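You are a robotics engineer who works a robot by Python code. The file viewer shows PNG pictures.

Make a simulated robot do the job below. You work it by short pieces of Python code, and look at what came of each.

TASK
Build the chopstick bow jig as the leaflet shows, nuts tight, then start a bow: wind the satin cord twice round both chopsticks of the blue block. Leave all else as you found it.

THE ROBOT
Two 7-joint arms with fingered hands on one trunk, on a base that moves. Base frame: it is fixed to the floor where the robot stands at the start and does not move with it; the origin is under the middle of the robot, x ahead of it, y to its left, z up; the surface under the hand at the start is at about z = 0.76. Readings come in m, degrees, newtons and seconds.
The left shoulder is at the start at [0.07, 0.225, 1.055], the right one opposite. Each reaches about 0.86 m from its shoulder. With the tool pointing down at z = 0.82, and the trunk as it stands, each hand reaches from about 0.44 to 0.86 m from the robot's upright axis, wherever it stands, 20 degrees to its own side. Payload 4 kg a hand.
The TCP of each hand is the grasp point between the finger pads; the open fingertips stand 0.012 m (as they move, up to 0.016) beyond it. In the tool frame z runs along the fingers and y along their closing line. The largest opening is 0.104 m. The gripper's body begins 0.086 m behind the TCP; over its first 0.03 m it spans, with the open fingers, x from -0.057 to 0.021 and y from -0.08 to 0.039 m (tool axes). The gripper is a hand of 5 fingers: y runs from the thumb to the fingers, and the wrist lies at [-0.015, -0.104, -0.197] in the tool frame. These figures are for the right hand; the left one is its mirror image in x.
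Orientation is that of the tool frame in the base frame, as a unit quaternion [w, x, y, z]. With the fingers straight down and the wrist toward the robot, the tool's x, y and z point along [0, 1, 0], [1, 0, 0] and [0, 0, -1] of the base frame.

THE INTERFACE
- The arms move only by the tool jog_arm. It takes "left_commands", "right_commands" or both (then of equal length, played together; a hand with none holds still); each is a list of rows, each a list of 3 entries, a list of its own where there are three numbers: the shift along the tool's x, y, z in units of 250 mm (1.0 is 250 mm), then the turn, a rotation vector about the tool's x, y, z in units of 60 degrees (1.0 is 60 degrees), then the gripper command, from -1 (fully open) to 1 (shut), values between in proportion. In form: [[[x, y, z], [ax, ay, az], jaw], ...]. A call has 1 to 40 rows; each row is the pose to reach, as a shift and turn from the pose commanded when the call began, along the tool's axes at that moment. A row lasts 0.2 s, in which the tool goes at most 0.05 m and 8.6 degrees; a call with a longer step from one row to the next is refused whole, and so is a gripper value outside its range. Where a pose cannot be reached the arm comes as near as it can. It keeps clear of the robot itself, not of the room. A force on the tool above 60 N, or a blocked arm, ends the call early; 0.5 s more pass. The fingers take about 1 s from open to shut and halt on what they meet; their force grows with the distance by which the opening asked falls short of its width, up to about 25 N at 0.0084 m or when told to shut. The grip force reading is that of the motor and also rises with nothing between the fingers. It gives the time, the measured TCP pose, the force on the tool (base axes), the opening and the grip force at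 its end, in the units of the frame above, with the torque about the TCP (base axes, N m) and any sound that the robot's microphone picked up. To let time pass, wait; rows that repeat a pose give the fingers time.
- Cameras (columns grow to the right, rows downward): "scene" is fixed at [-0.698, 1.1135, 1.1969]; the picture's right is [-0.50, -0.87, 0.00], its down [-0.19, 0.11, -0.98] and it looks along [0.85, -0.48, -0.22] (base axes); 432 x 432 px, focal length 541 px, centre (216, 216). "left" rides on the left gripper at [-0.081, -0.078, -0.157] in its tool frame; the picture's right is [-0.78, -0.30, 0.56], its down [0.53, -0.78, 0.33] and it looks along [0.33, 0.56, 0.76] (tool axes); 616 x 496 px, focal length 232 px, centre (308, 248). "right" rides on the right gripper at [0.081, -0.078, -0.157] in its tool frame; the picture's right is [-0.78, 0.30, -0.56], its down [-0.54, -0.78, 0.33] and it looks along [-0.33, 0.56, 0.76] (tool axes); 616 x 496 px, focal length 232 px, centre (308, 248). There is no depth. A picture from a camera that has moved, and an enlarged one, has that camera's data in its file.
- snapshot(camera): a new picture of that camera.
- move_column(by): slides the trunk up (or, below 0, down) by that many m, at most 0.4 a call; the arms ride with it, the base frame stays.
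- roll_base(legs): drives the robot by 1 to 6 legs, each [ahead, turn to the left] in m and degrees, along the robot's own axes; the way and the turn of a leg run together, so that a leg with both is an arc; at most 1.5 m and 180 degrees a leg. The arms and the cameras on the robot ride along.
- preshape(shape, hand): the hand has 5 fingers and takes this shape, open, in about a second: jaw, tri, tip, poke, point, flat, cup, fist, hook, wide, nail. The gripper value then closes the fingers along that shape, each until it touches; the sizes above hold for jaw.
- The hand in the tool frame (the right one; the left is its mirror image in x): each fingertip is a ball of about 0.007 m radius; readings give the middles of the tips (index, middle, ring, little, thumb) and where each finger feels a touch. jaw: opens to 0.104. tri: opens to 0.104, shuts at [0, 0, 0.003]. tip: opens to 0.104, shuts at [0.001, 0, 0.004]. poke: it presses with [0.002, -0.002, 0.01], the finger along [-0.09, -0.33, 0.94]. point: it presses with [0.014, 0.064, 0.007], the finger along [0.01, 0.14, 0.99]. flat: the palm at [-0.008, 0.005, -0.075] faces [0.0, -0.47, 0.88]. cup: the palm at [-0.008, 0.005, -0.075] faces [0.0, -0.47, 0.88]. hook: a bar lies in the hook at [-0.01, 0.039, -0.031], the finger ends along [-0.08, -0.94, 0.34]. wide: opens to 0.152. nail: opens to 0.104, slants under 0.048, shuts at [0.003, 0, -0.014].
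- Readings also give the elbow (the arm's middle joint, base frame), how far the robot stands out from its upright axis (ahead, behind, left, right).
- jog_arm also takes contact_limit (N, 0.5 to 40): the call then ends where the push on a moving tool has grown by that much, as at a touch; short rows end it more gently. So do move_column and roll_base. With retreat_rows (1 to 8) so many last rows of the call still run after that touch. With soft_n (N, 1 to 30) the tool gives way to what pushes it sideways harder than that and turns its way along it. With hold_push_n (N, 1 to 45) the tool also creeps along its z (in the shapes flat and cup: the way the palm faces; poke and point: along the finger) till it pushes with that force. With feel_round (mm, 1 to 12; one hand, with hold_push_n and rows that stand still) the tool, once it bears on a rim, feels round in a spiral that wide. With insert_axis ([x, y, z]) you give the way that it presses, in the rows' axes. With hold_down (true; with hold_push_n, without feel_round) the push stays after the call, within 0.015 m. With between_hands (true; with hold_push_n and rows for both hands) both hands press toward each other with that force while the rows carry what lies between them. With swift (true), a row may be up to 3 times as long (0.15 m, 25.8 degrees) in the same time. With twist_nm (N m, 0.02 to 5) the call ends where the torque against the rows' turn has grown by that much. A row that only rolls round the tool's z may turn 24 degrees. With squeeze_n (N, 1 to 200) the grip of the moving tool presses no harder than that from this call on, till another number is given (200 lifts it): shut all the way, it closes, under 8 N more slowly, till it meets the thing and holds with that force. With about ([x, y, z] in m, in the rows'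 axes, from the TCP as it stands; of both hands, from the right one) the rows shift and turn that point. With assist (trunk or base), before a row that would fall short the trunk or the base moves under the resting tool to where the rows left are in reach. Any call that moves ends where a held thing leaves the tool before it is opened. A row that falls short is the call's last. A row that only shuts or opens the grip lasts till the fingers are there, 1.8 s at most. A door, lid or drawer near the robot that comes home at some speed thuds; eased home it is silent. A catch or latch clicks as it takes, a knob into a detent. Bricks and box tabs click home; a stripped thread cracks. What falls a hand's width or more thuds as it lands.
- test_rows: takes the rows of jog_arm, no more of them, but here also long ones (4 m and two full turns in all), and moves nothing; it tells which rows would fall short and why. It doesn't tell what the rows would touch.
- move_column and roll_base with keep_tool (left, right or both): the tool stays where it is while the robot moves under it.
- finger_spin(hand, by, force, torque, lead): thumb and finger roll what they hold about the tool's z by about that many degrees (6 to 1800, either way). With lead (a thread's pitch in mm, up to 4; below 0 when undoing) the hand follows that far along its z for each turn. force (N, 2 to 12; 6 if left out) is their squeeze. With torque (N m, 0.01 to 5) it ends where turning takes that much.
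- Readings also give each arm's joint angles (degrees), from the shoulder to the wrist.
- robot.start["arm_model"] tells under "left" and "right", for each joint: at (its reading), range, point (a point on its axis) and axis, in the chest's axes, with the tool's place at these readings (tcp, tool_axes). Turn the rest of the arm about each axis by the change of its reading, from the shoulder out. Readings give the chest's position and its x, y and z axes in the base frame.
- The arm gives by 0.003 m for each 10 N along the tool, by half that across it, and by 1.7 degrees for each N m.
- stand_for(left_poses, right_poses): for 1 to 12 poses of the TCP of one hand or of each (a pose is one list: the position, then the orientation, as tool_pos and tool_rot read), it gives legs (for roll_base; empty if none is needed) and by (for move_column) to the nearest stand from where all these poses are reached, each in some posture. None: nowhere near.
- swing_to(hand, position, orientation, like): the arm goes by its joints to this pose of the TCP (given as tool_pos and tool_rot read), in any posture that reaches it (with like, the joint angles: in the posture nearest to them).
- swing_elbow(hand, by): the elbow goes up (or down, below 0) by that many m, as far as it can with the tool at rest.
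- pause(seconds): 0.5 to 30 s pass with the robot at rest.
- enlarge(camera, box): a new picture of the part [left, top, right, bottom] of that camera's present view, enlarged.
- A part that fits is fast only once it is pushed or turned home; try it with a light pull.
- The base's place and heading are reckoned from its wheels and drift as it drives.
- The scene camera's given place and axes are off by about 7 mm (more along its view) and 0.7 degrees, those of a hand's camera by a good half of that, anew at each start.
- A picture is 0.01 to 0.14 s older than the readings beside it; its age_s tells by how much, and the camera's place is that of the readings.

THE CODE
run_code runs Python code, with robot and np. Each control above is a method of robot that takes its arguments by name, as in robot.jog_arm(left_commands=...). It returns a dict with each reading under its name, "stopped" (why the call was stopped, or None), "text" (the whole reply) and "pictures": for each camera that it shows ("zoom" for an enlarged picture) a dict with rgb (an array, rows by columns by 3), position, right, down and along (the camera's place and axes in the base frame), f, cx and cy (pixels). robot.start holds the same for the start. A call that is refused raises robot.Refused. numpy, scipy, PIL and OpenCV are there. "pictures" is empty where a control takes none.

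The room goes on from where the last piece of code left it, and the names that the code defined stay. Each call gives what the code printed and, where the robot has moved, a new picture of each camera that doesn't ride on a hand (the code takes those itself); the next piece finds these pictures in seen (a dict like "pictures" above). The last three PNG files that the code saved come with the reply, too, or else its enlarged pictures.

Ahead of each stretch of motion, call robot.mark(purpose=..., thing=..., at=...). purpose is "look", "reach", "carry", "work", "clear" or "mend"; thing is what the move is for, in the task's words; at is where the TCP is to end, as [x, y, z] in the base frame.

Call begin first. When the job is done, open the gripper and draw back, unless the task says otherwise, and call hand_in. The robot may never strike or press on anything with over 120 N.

Request:
begin()

```text
The code runs in /workdir/runs/start0.
time_s: 0.0
left_tool_pos: [0.4485, 0.4146, 0.9696]
left_tool_rot: [0.0, 0.708, 0.707, 0.0]
left_ft_force: [0.2, 0.8, 0.3]
left_wrist_torque: [0.01, -0.01, 0.01]
left_width: 0.1033
left_grasp_force: 0.1
left_shape: jaw
left_fingertips: [[-0.0061, 0.0573, 0.0027], [0.0109, 0.0592, 0.0047], [0.0279, 0.0593, 0.0002], [0.0432, 0.0572, -0.0187], [-0.0001, -0.0593, 0.0022]]
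left_joint angles: [20.0, 77.5, 10.7, 119.0, 76.4, -90.0, 26.0]
left_elbow: [0.1136, 0.5468, 0.9981]
right_tool_pos: [0.4409, -0.0331, 0.9721]
right_tool_rot: [-0.001, 0.707, 0.707, 0.0]
right_ft_force: [-0.7, -0.3, -0.3]
right_wrist_torque: [-0.03, 0.03, -0.01]
right_width: 0.1034
right_grasp_force: 0.0
right_shape: jaw
right_fingertips: [[0.0059, 0.0581, 0.003], [-0.0109, 0.0593, 0.0041], [-0.0286, 0.0591, 0.0], [-0.0426, 0.0566, -0.0193], [-0.0001, -0.059, 0.0019]]
right_joint angles: [87.8, 21.7, -64.5, 123.3, 62.2, -115.2, 87.0]
right_elbow: [0.3816, -0.3299, 1.0539]
trunk travel left (down, up): [-0.55, 0.39]
robot x, y, heading: [0.0029, 0.0026, 0.1]
stands out: [0.524, 0.27, 0.621, 0.4]
chest position: [0.0004, 0.0001, 1.0547]
chest axes: [[1.0, 0.0, -0.0001], [0.0, 1.0, -0.0002], [0.0001, 0.0002, 1.0]]
at 0 s; pictures: scene
```

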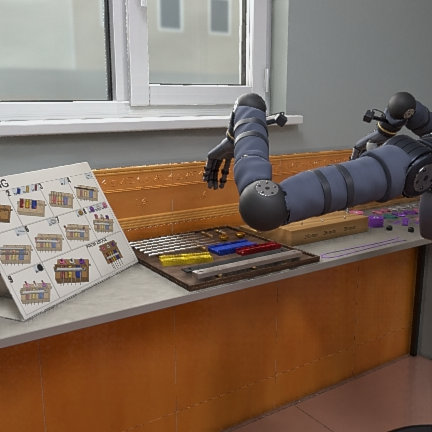

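```python
from PIL import Image
import os
print(robot.start.keys())
def save(p,name,scale=1):
    im=Image.fromarray(p['rgb'])
    if scale!=1: im=im.resize((int(im.width*scale),int(im.height*scale)),Image.LANCZOS)
    im.save(name)
r=robot.snapshot(camera='left'); pl=r['pictures']['left']; print(r['text']); save(pl,'l.png',2)
r=robot.snapshot(camera='right'); pr=r['pictures']['right']; save(pr,'r.png',2)
r=robot.enlarge(camera='scene',box=[0,150,150,330]); z=r['pictures']['zoom']; print(z['rgb'].shape, {k:v for k,v in z.items() if k!='rgb'}); save(z,'z.png',1)
```

```text
dict_keys(['stopped', 'text', 'time_s', 'left_tool_pos', 'left_tool_rot', 'left_ft_force', 'left_wrist_torque', 'left_width', 'left_grasp_force', 'left_shape', 'left_fingertips', 'left_joint angles', 'left_elbow', 'right_tool_pos', 'right_tool_rot', 'right_ft_force', 'right_wrist_torque', 'right_width', 'right_grasp_force', 'right_shape', 'right_fingertips', 'right_joint angles', 'right_elbow', 'trunk travel left (down, up)', 'robot x, y, heading', 'stands out', 'chest position', 'chest axes', 'pictures', 'arm_model'])
taken
(432, 432, 3) {'position': array([-0.698 ,  1.1135,  1.1969]), 'right': array([-0.4951, -0.8689,  0.    ]), 'down': array([-0.1923,  0.1096, -0.9752]), 'along': array([ 0.8473, -0.4828, -0.2213]), 'f': 1298.0, 'cx': 518.4, 'cy': 158.4, 'age_s': 0.108}
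at 0 s; pictures: l.png, r.png, z.png
```

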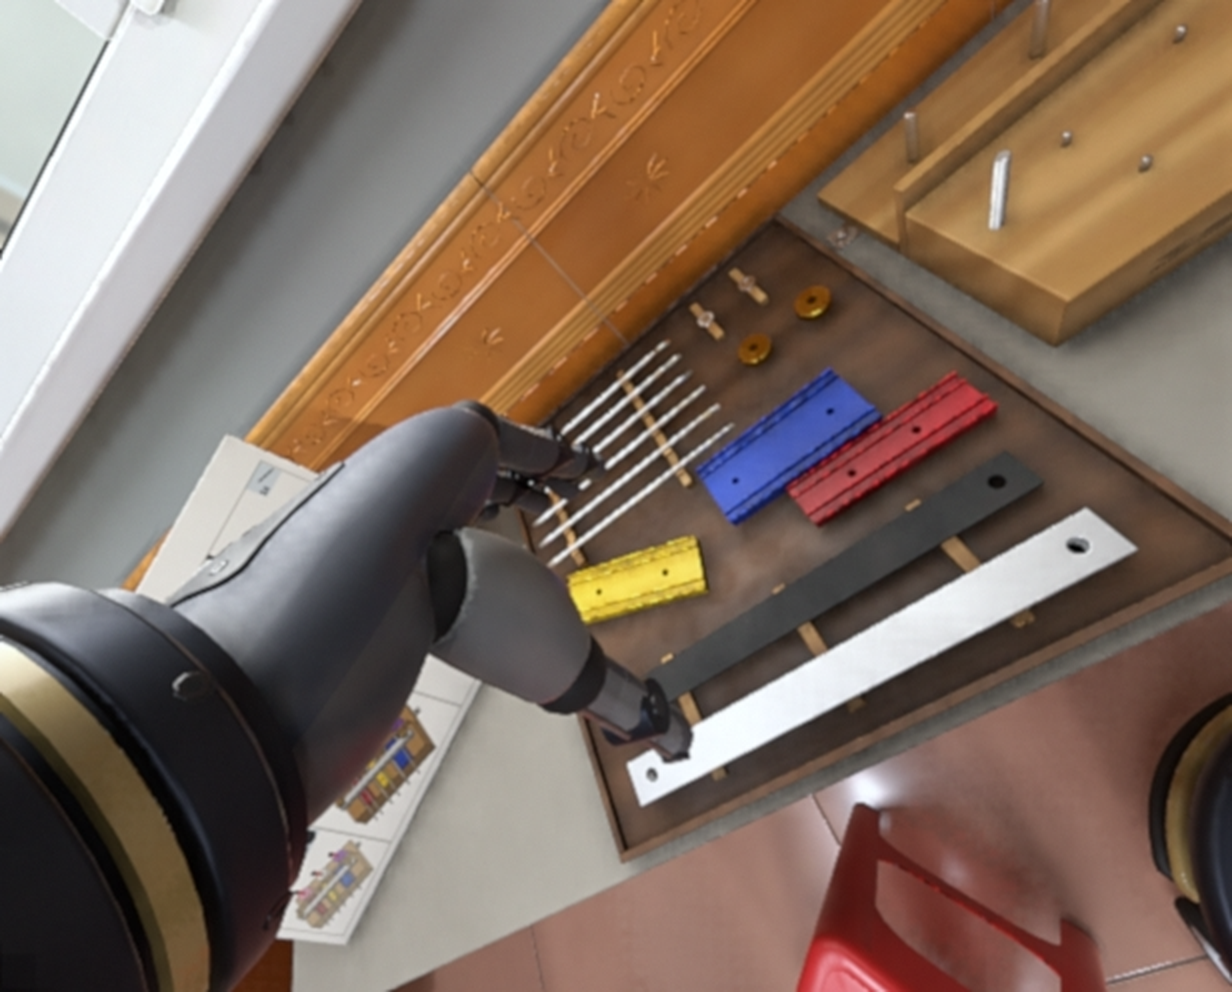

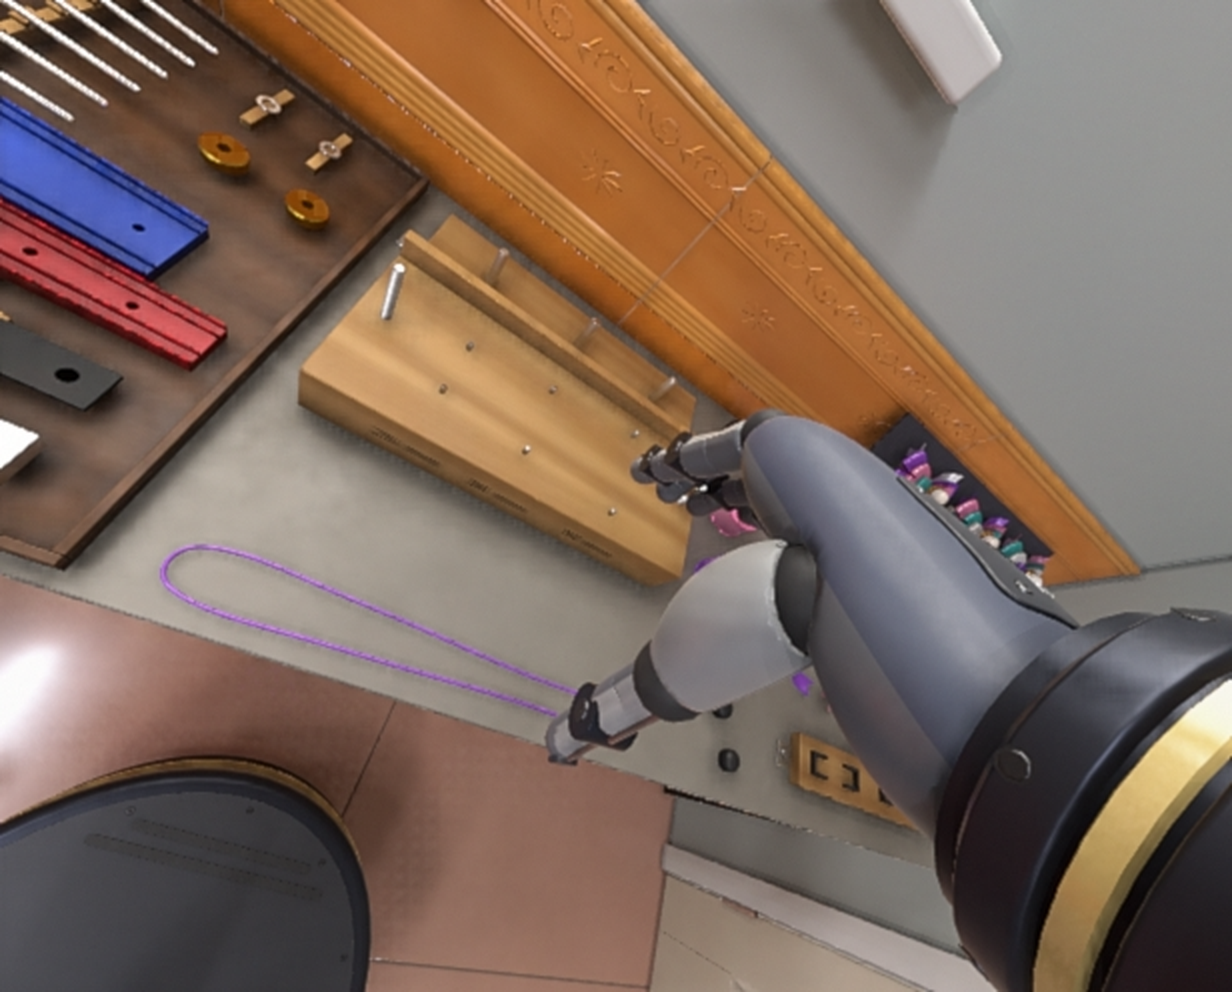

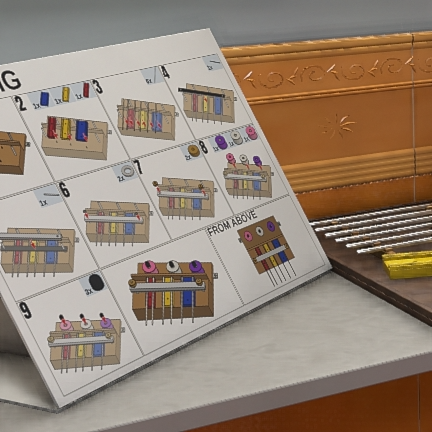

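```python
def zoom(cam,box):
    return robot.enlarge(camera=cam,box=[int(b) for b in box])['pictures']['zoom']
for i,b in enumerate([[0,165,60,225],[40,160,100,220],[0,215,60,275]]):
    z=zoom('scene',b); save(z,f'z{i}.png',2)
```

```text
at 0 s; pictures: z0.png, z1.png, z2.png
```

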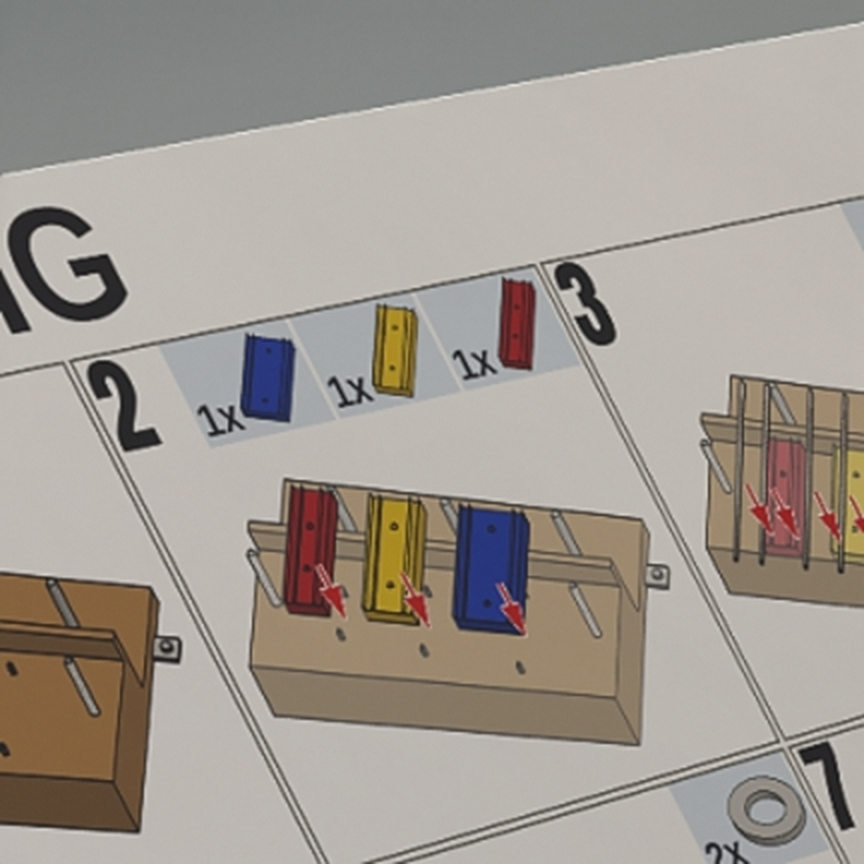

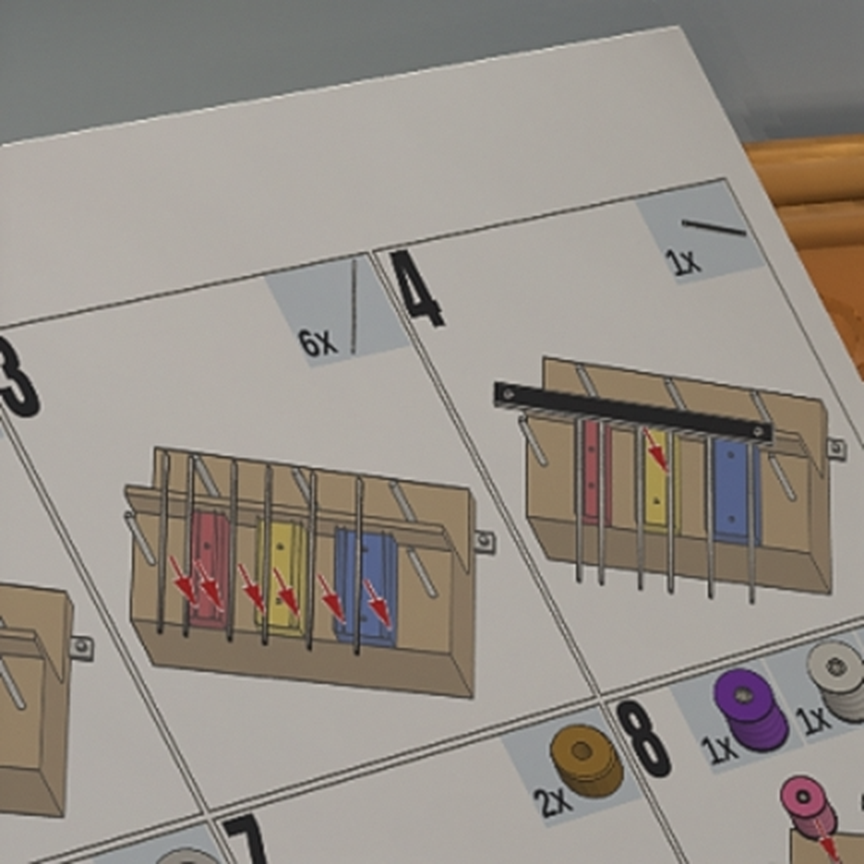

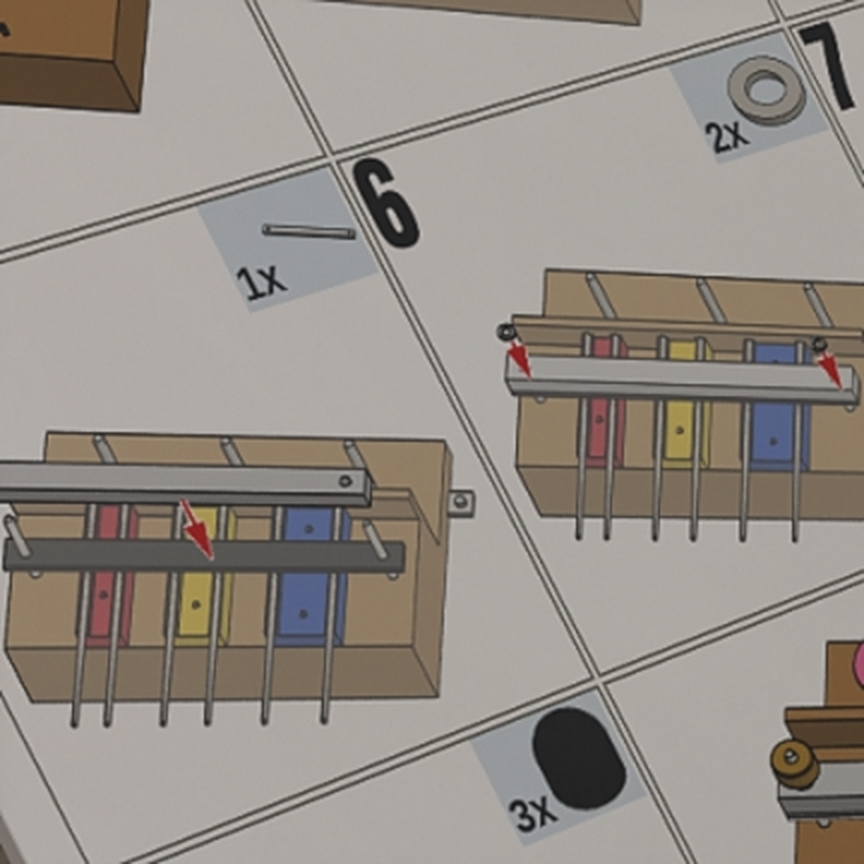

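```python
for i,b in enumerate([[48,200,108,260],[0,255,60,315],[40,245,100,305]]):
    z=zoom('scene',b); save(z,f'z{i}.png',2)
```

```text
at 0 s; pictures: z0.png, z1.png, z2.png
```

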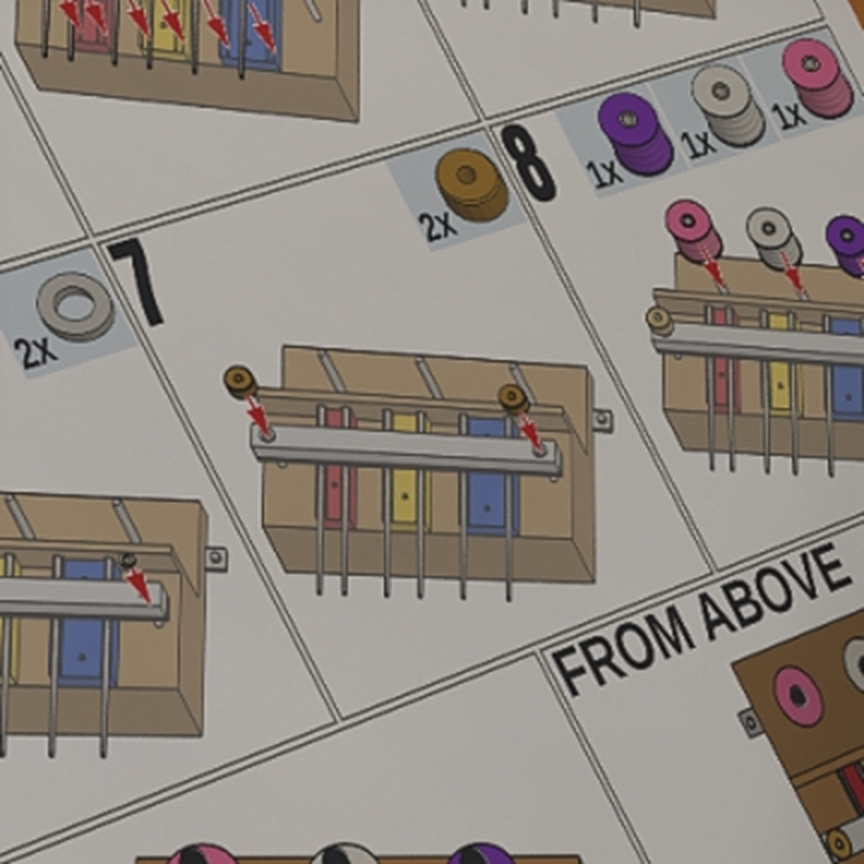

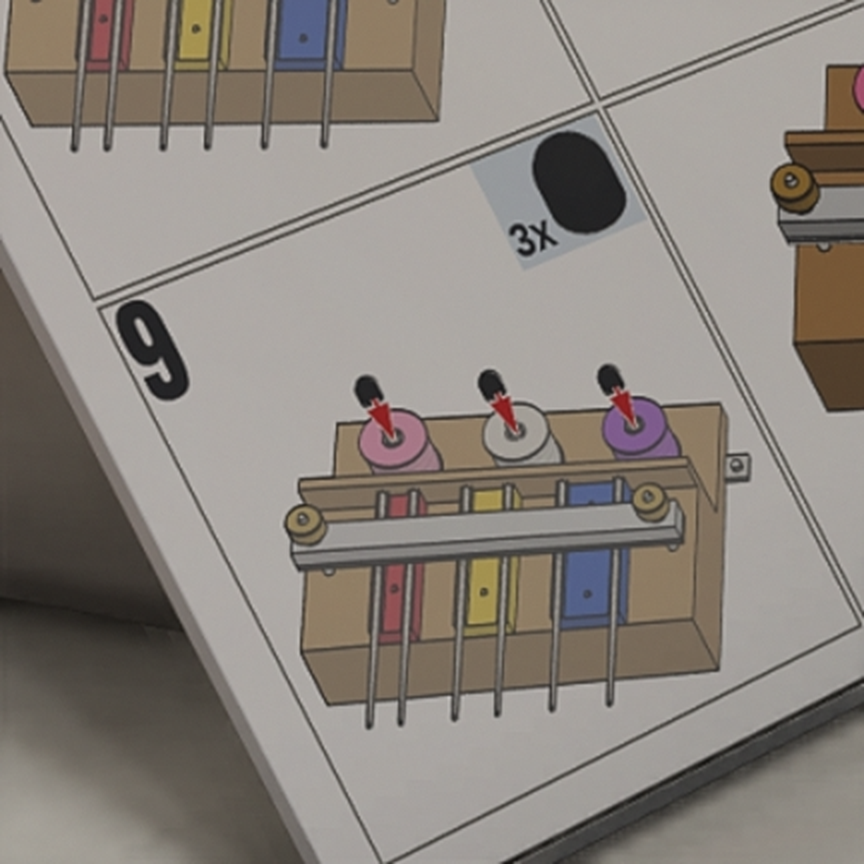

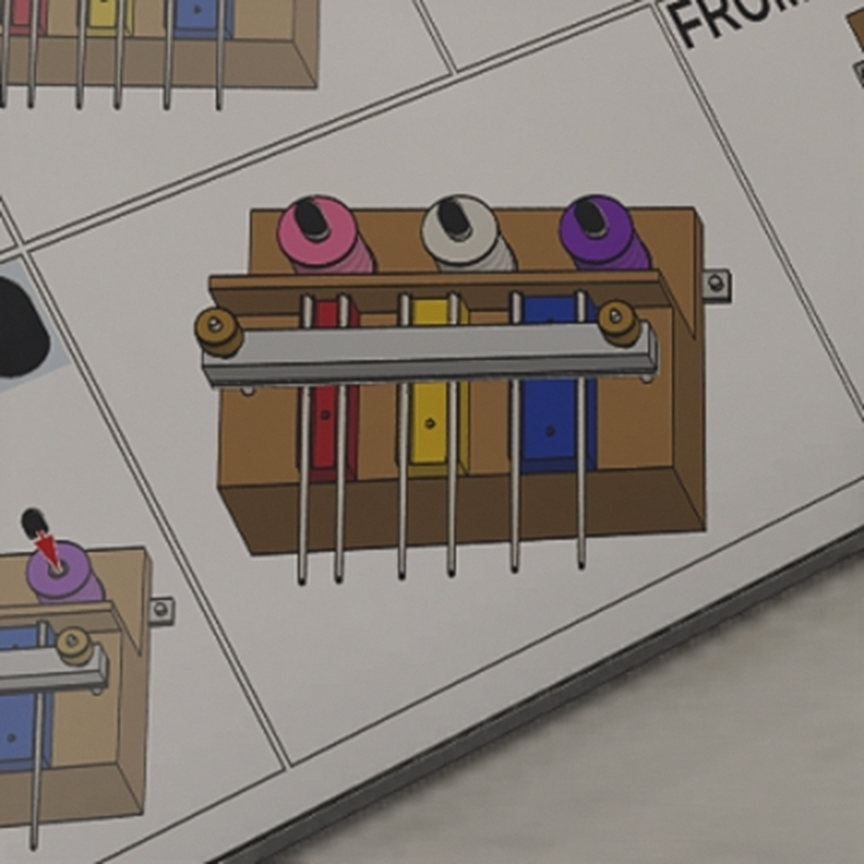

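```python
for i,b in enumerate([[80,225,135,280],[120,200,270,300],[270,170,432,280]]):
    z=zoom('scene',b); save(z,f'z{i}.png',2.5)
```

```text
at 0 s; pictures: z0.png, z1.png, z2.png
```

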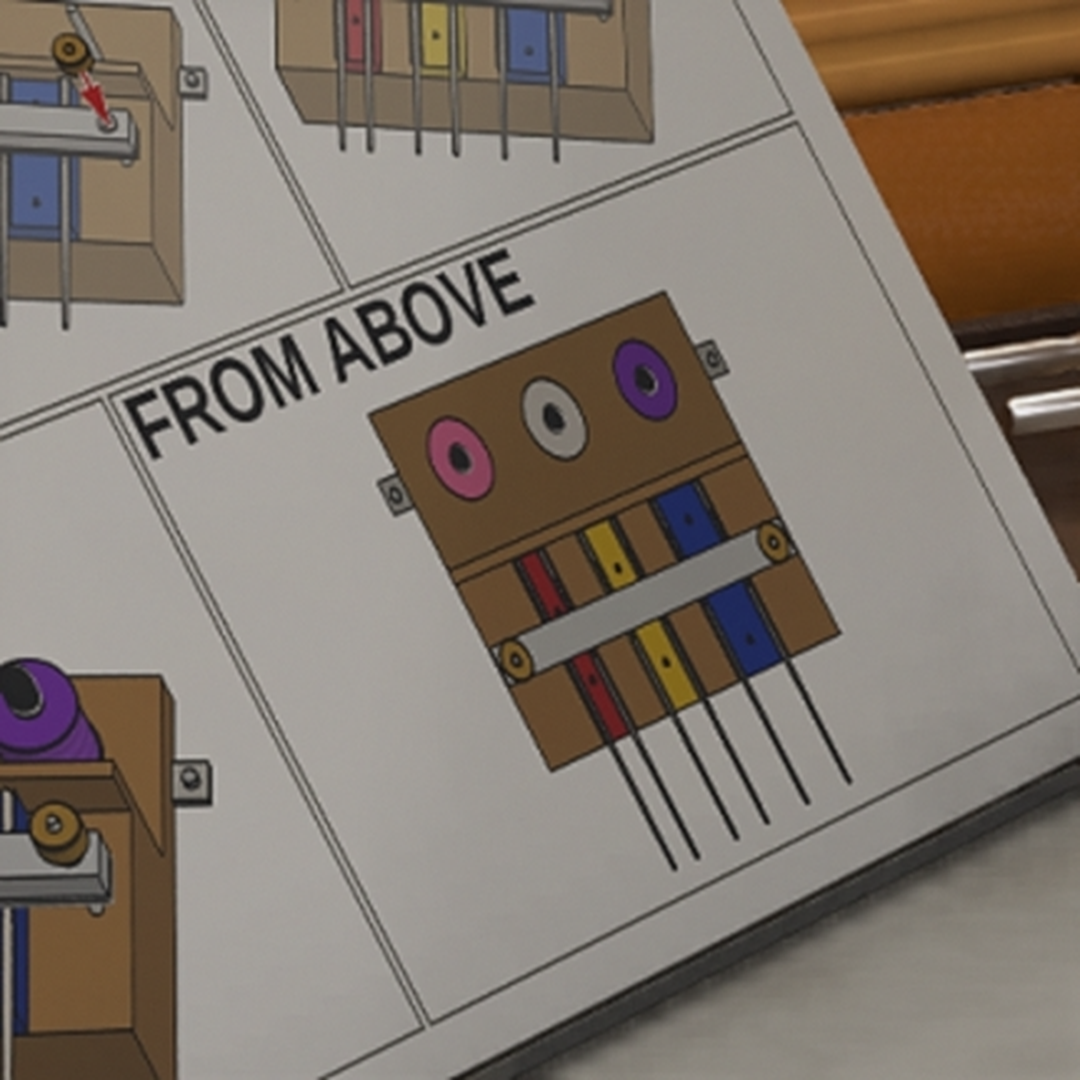

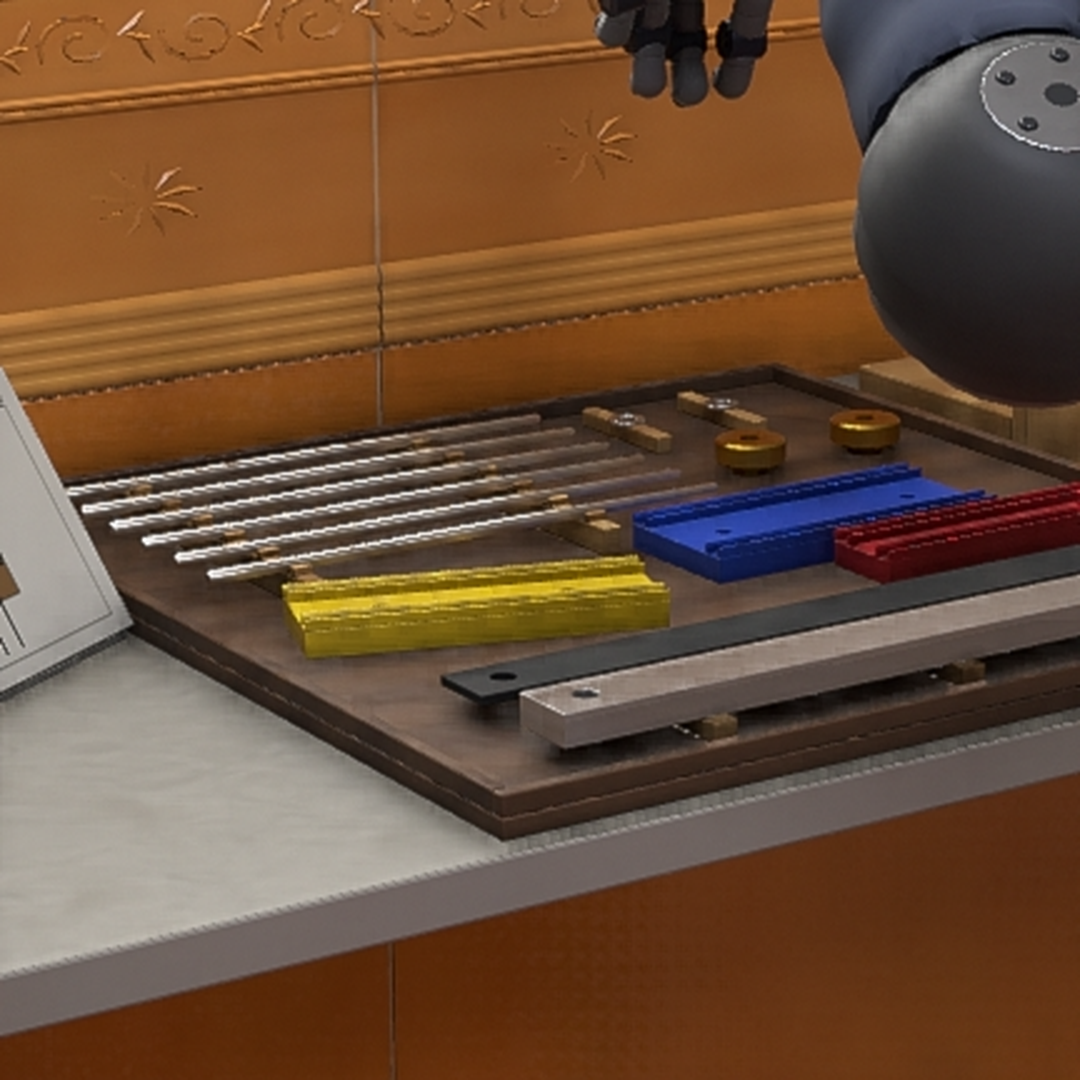

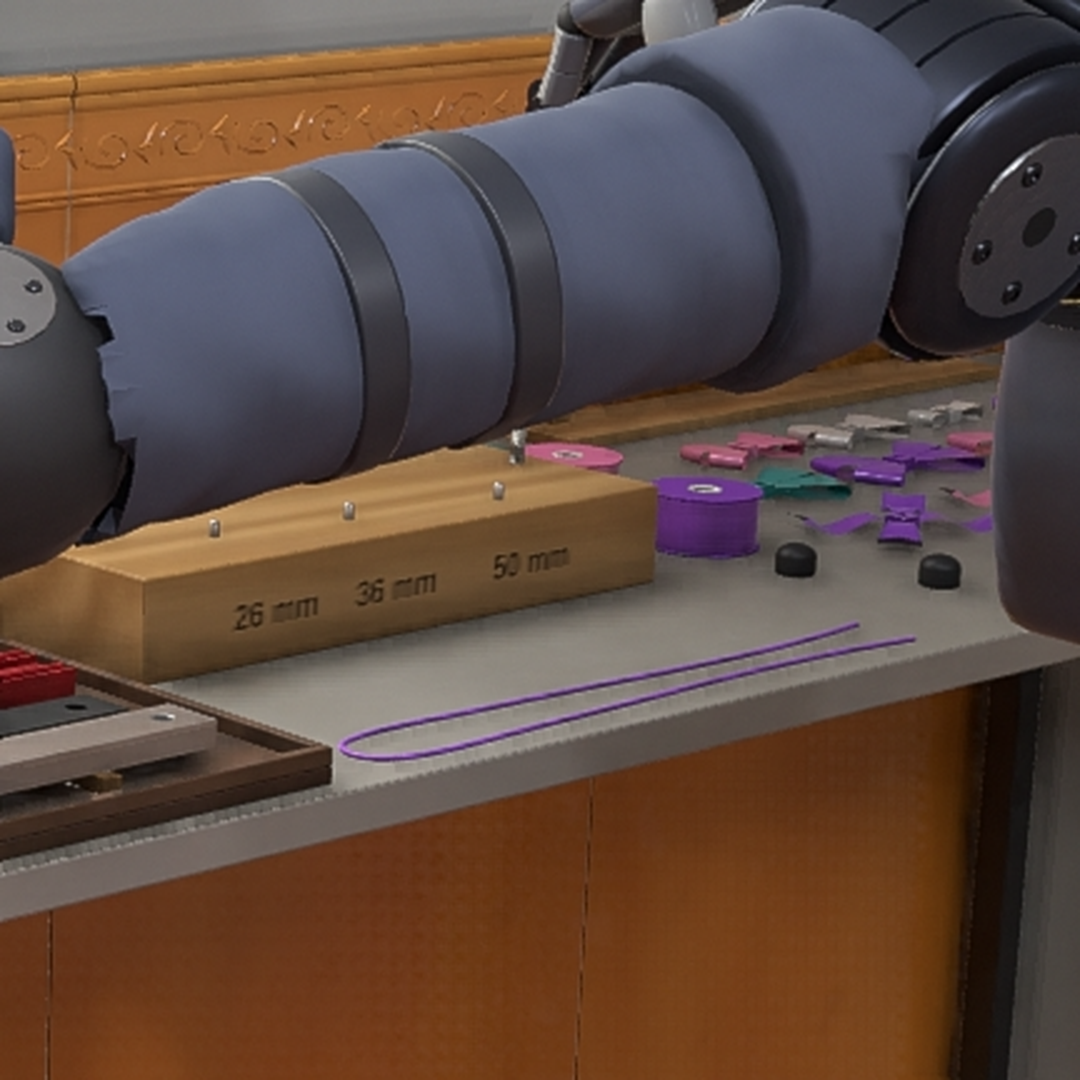

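```python
import cv2, pickle
from scipy.spatial.transform import Rotation as Rot
np.set_printoptions(precision=4,suppress=True,linewidth=150)
def ray(p,u,v):
    d=p['along']+p['right']*(u-p['cx'])/p['f']+p['down']*(v-p['cy'])/p['f']
    return np.array(p['position']),d/np.linalg.norm(d)
def onz(p,u,v,z):
    o,d=ray(p,u,v); return o+d*(z-o[2])/d[2]
def proj(p,X):
    X=np.asarray(X,float)-p['position']
    z=X@p['along']
    return np.stack([p['cx']+p['f']*(X@p['right'])/z,p['cy']+p['f']*(X@p['down'])/z],-1)
def tri(rays):
    A=np.zeros((3,3));b=np.zeros(3)
    for o,d in rays:
        M=np.eye(3)-np.outer(d,d);A+=M;b+=M@o
    X=np.linalg.solve(A,b)
    return X,[float(np.linalg.norm(np.cross(X-o,d))) for o,d in rays]
def mosaic(cam,k=4,box=None):
    W,H=(432,432) if cam=='scene' else (616,496)
    w,h=W//k,H//k
    out=np.zeros((H*k,W*k,3),np.uint8); ref=None
    for j in range(k):
        for i in range(k):
            if box is not None and ((i+1)*w<box[0] or i*w>box[2] or (j+1)*h<box[1] or j*h>box[3]): continue
            z=zoom(cam,[i*w,j*h,(i+1)*w,(j+1)*h])
            if ref is None: ref=dict(z); ref['cx']=z['cx']+i*W; ref['cy']=z['cy']+j*H; print(z['rgb'].shape,z['f'],z['cx'],z['cy'])
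            out[j*H:(j+1)*H,i*W:(i+1)*W]=z['rgb'] if z['rgb'].shape[:2]==(H,W) else cv2.resize(z['rgb'],(W,H))
    ref['rgb']=out
    return ref
z=zoom('left',[154,124,308,248]); print(z['rgb'].shape,{k:v for k,v in z.items() if k!='rgb'})
print({k:v for k,v in pl.items() if k!='rgb'})
print({k:v for k,v in pr.items() if k!='rgb'})
print(robot.start['arm_model'])
```

```text
(496, 616, 3) {'position': array([0.3704, 0.3338, 1.1279]), 'right': array([-0.2969, -0.7754, -0.5573]), 'down': array([-0.7763,  0.5359, -0.3319]), 'along': array([ 0.556 ,  0.3341, -0.761 ]), 'f': 927.3, 'cx': 616.0, 'cy': 496.0, 'age_s': 0.114}
{'position': array([0.3704, 0.3338, 1.1279]), 'right': array([-0.2969, -0.7754, -0.5573]), 'down': array([-0.7763,  0.5359, -0.3319]), 'along': array([ 0.556 ,  0.3341, -0.761 ]), 'f': 231.8, 'cx': 308.0, 'cy': 248.0, 'age_s': 0.114}
{'position': array([0.3614, 0.0496, 1.13  ]), 'right': array([ 0.2952, -0.777 ,  0.556 ]), 'down': array([-0.7778, -0.5334, -0.3324]), 'along': array([ 0.5548, -0.3344, -0.7618]), 'f': 231.8, 'cx': 308.0, 'cy': 248.0, 'age_s': 0.136}
{'left': {'at': [20.03, 77.5, 10.67, 118.99, 76.35, -90.05, 25.99], 'range': [[-66.0, 170.0], [-23.0, 147.0], [-147.0, 147.0], [2.0, 144.0], [-164.0, 164.0], [-115.0, 115.0], [-172.0, 172.0]], 'point': [[0.0698, 0.1548, 0.0001], [0.0698, 0.2248, 0.0001], [0.0772, 0.3215, -0.02], [0.1115, 0.5478, -0.0568], [0.1923, 0.5218, -0.0017], [0.3436, 0.4294, 0.1125], [0.3767, 0.4294, 0.0685]], 'axis': [[0.0, -1.0, -0.0002], [0.9395, -0.0001, 0.3427], [-0.0741, -0.9763, 0.2031], [0.5028, -0.2125, -0.8379], [-0.7174, 0.4382, -0.5416], [-0.35, -0.8989, -0.2637], [-0.6018, 0.0, 0.7987]], 'slides': [False, False, False, False, False, False, False], 'tcp': [0.448, 0.4144, -0.0848], 'tool_axes': [[0.0, 1.0, 0.0],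 [1.0, 0.0, 0.0], [0.0, 0.0, -1.0]]}, 'right': {'at': [87.84, 21.69, -64.49, 123.32, 62.16, -115.17, 86.96], 'range': [[-66.0, 170.0], [-23.0, 147.0], [-147.0, 147.0], [2.0, 144.0], [-164.0, 164.0], [-115.0, 115.0], [-172.0, 172.0]], 'point': [[0.0698, -0.1552, 0.0001], [0.0698, -0.2252, 0.0], [0.1618, -0.2618, -0.0034], [0.3832, -0.3304, -0.0031], [0.381, -0.2377, 0.0374], [0.335, -0.0472, 0.1151], [0.3682, -0.0472, 0.0712]], 'axis': [[0.0, -1.0, -0.0002], [-0.0376, 0.0002, -0.9993], [0.9285, -0.3697, -0.035], [-0.1252, -0.4003, 0.9078], [-0.2179, 0.9037, 0.3685], [0.7974, -0.0528, 0.6011], [0.602, 0.0002, -0.7985]], 'slides': [False, False, False, False, False, False, False], 'tcp': [0.4395, -0.0322, -0.0821], 'tool_axes': [[-0.0003, 1.0, 0.0001], [1.0, 0.0003, 0.0002], [0.0002, 0.0001, -1.0]]}}
at 0 s; pictures: 014_zoom.png
```

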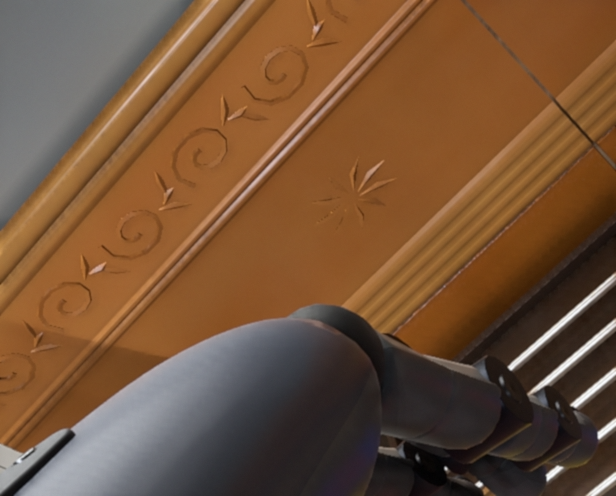

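```python
L0=mosaic('left'); R0=mosaic('right')
from PIL import ImageDraw
def ortho(p,z,xr,yr,res=0.0005,name=None,grid=0.05,marks=()):
    # image: up=+x, left=+y
    xs=np.arange(xr[1],xr[0],-res); ys=np.arange(yr[1],yr[0],-res)
    Y,X=np.meshgrid(ys,xs)
    P=np.stack([X,Y,np.full_like(X,z)],-1)
    uv=proj(p,P).astype(np.float32)
    behind=((P-p['position'])@p['along'])<0.01
    uv[behind]=-10
    im=cv2.remap(p['rgb'],uv[...,0]-0.5,uv[...,1]-0.5,cv2.INTER_CUBIC)
    im=Image.fromarray(im); d=ImageDraw.Draw(im,'RGBA')
    if grid:
        for x in np.arange(np.ceil(xr[0]/grid)*grid,xr[1],grid):
            v=(xr[1]-x)/res; d.line([0,v,im.width,v],fill=(0,255,255,60)); d.text((2,v),f'{x:.3f}',fill=(0,255,0))
        for y in np.arange(np.ceil(yr[0]/grid)*grid,yr[1],grid):
            u=(yr[1]-y)/res; d.line([u,0,u,im.height],fill=(0,255,255,60)); d.text((u,2),f'{y:.3f}',fill=(0,255,0))
    for m in marks:
        u=(yr[1]-m[1])/res; v=(xr[1]-m[0])/res
        d.line([u-6,v,u+6,v],fill=(255,0,255,255)); d.line([u,v-6,u,v+6],fill=(255,0,255,255))
    if name: im.save(name)
    return im
ortho(L0,0.775,(0.25,0.75),(0.05,0.7),0.0005,'a.png')
ortho(R0,0.775,(0.25,0.75),(-0.35,0.4),0.0005,'b.png')
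ortho(R0,0.765,(0.25,0.75),(-0.85,-0.1),0.0005,'c.png')
```

```text
(496, 616, 3) 927.3 1232.0 992.0
(496, 616, 3) 927.3 1232.0 992.0
at 0 s; pictures: a.png, b.png, c.png
```

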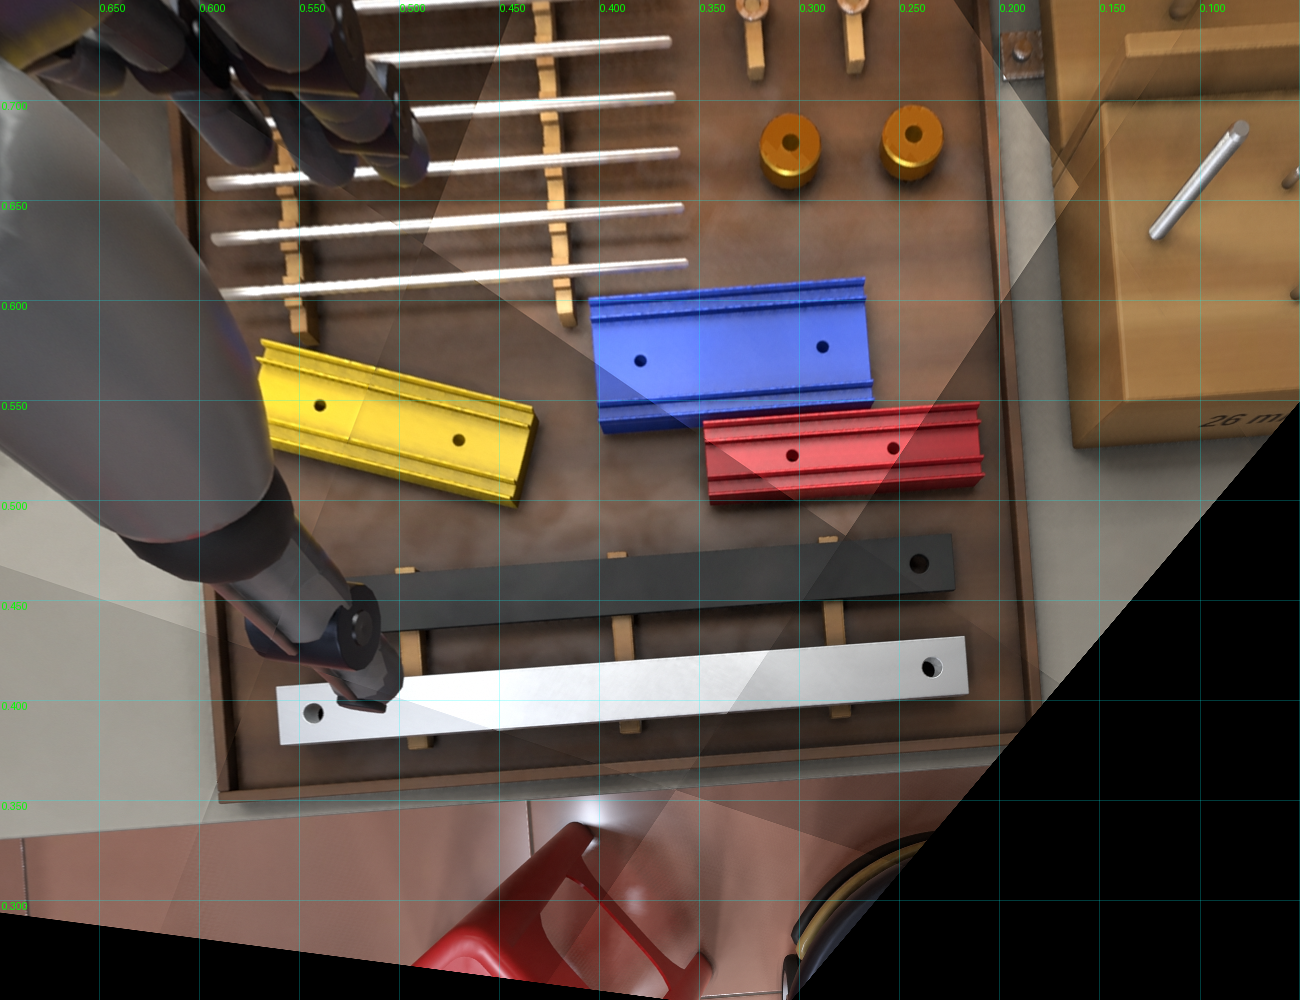

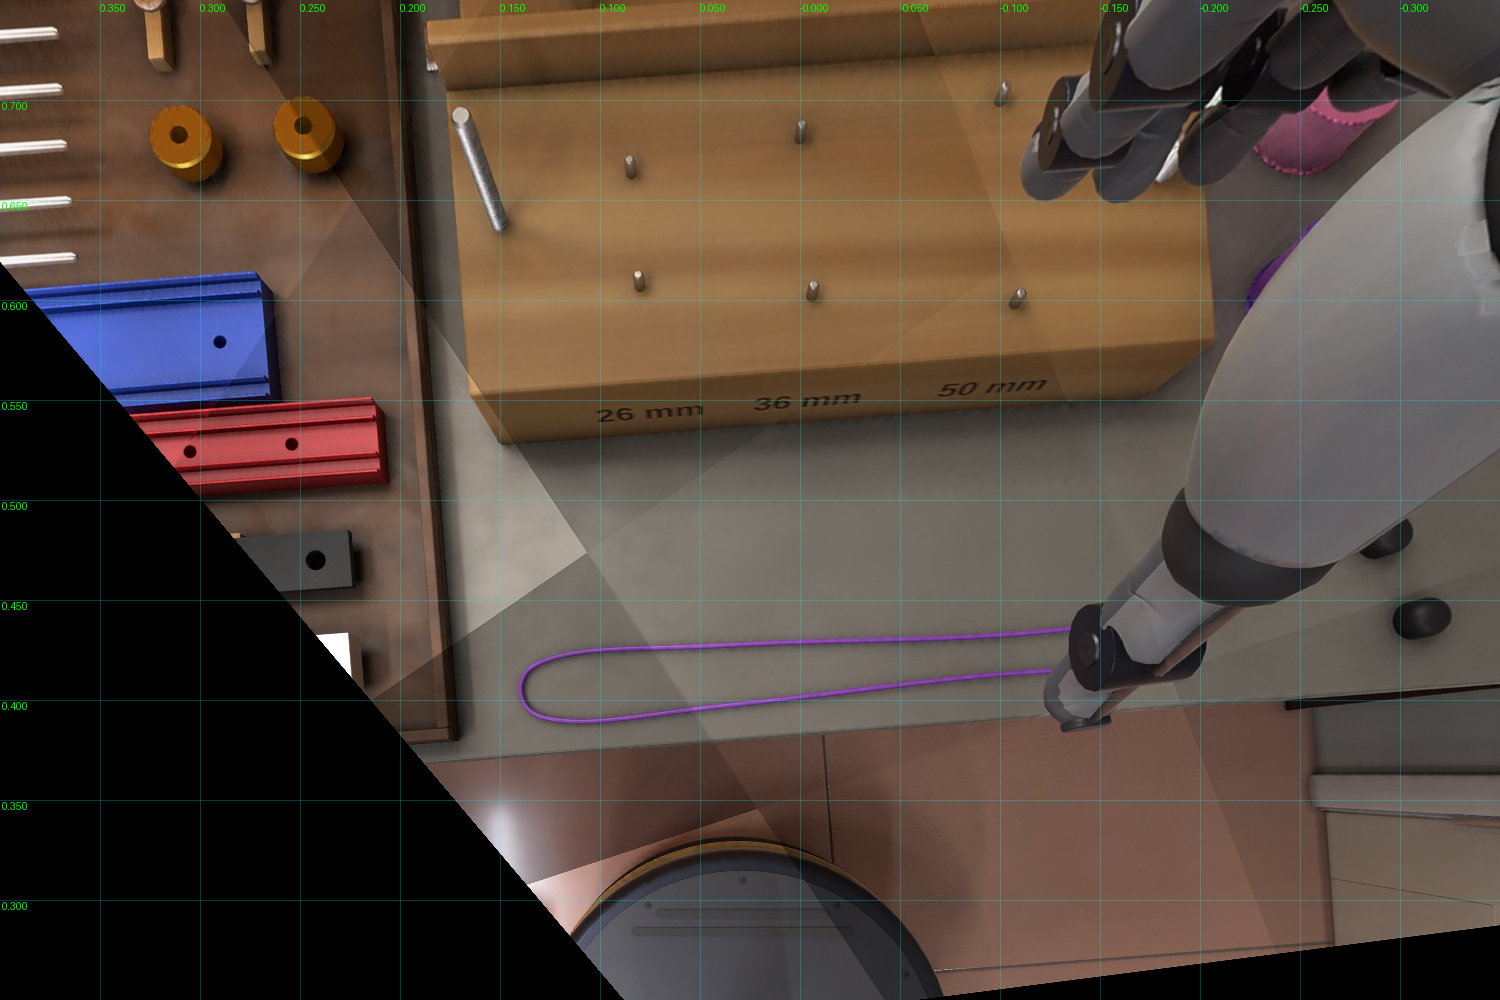

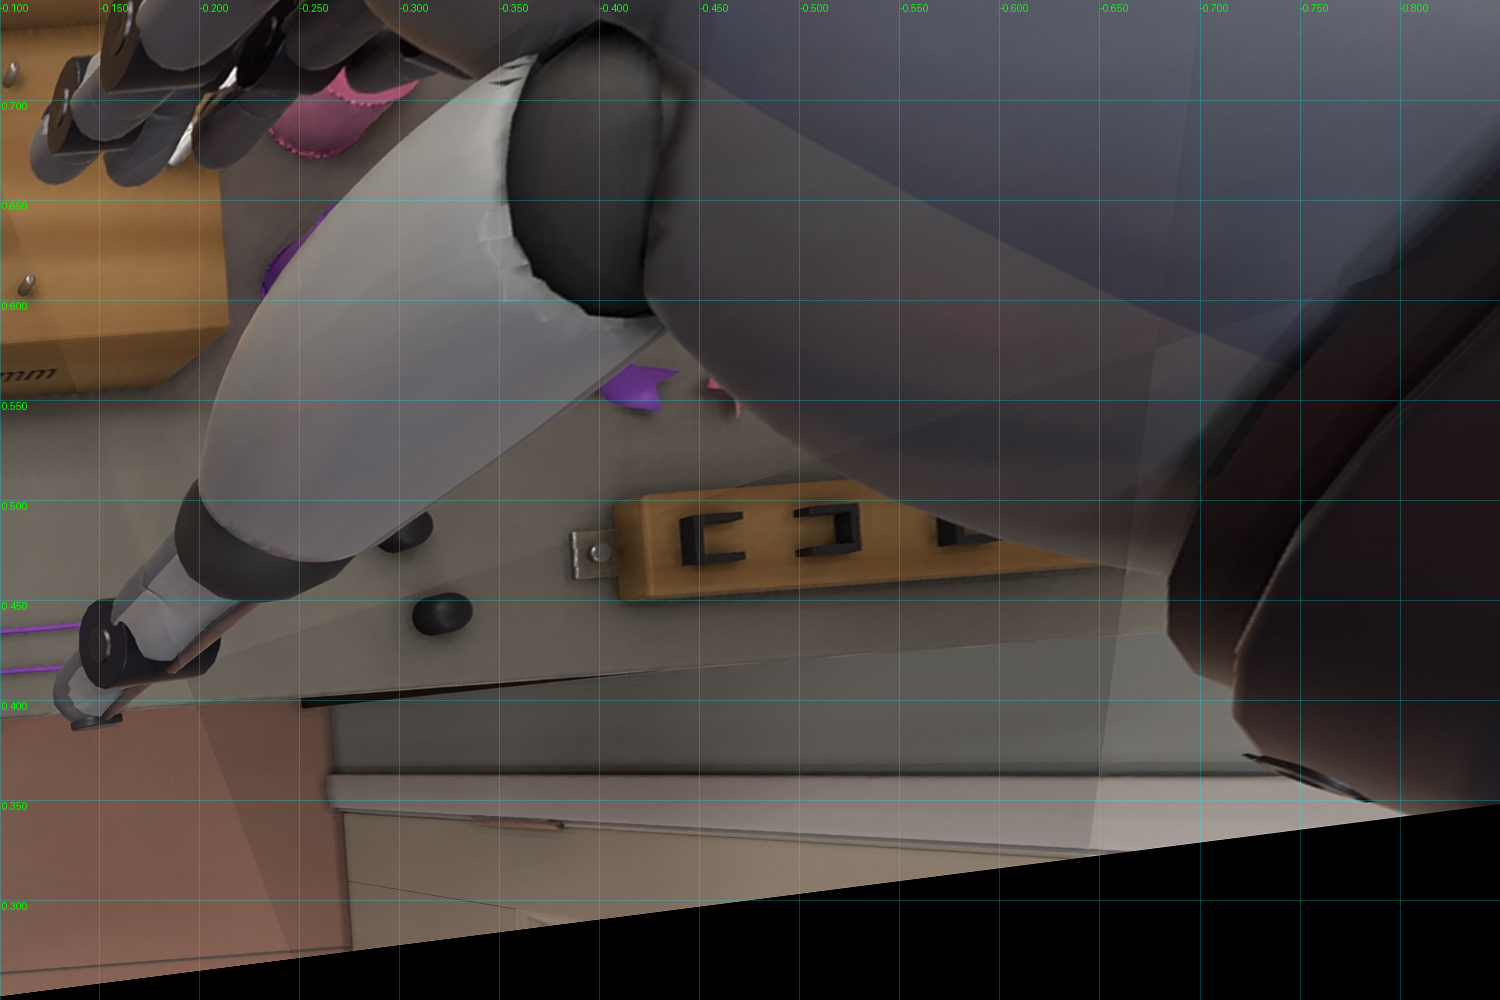

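```python
ortho(L0,0.775,(0.5,0.95),(0.0,0.7),0.0005,'a.png')
ortho(R0,0.775,(0.5,0.95),(-0.35,0.45),0.0005,'b.png')
z=zoom('right',[300,180,540,400]); save(z,'c.png',2)
```

```text
at 0 s; pictures: a.png, b.png, c.png
```

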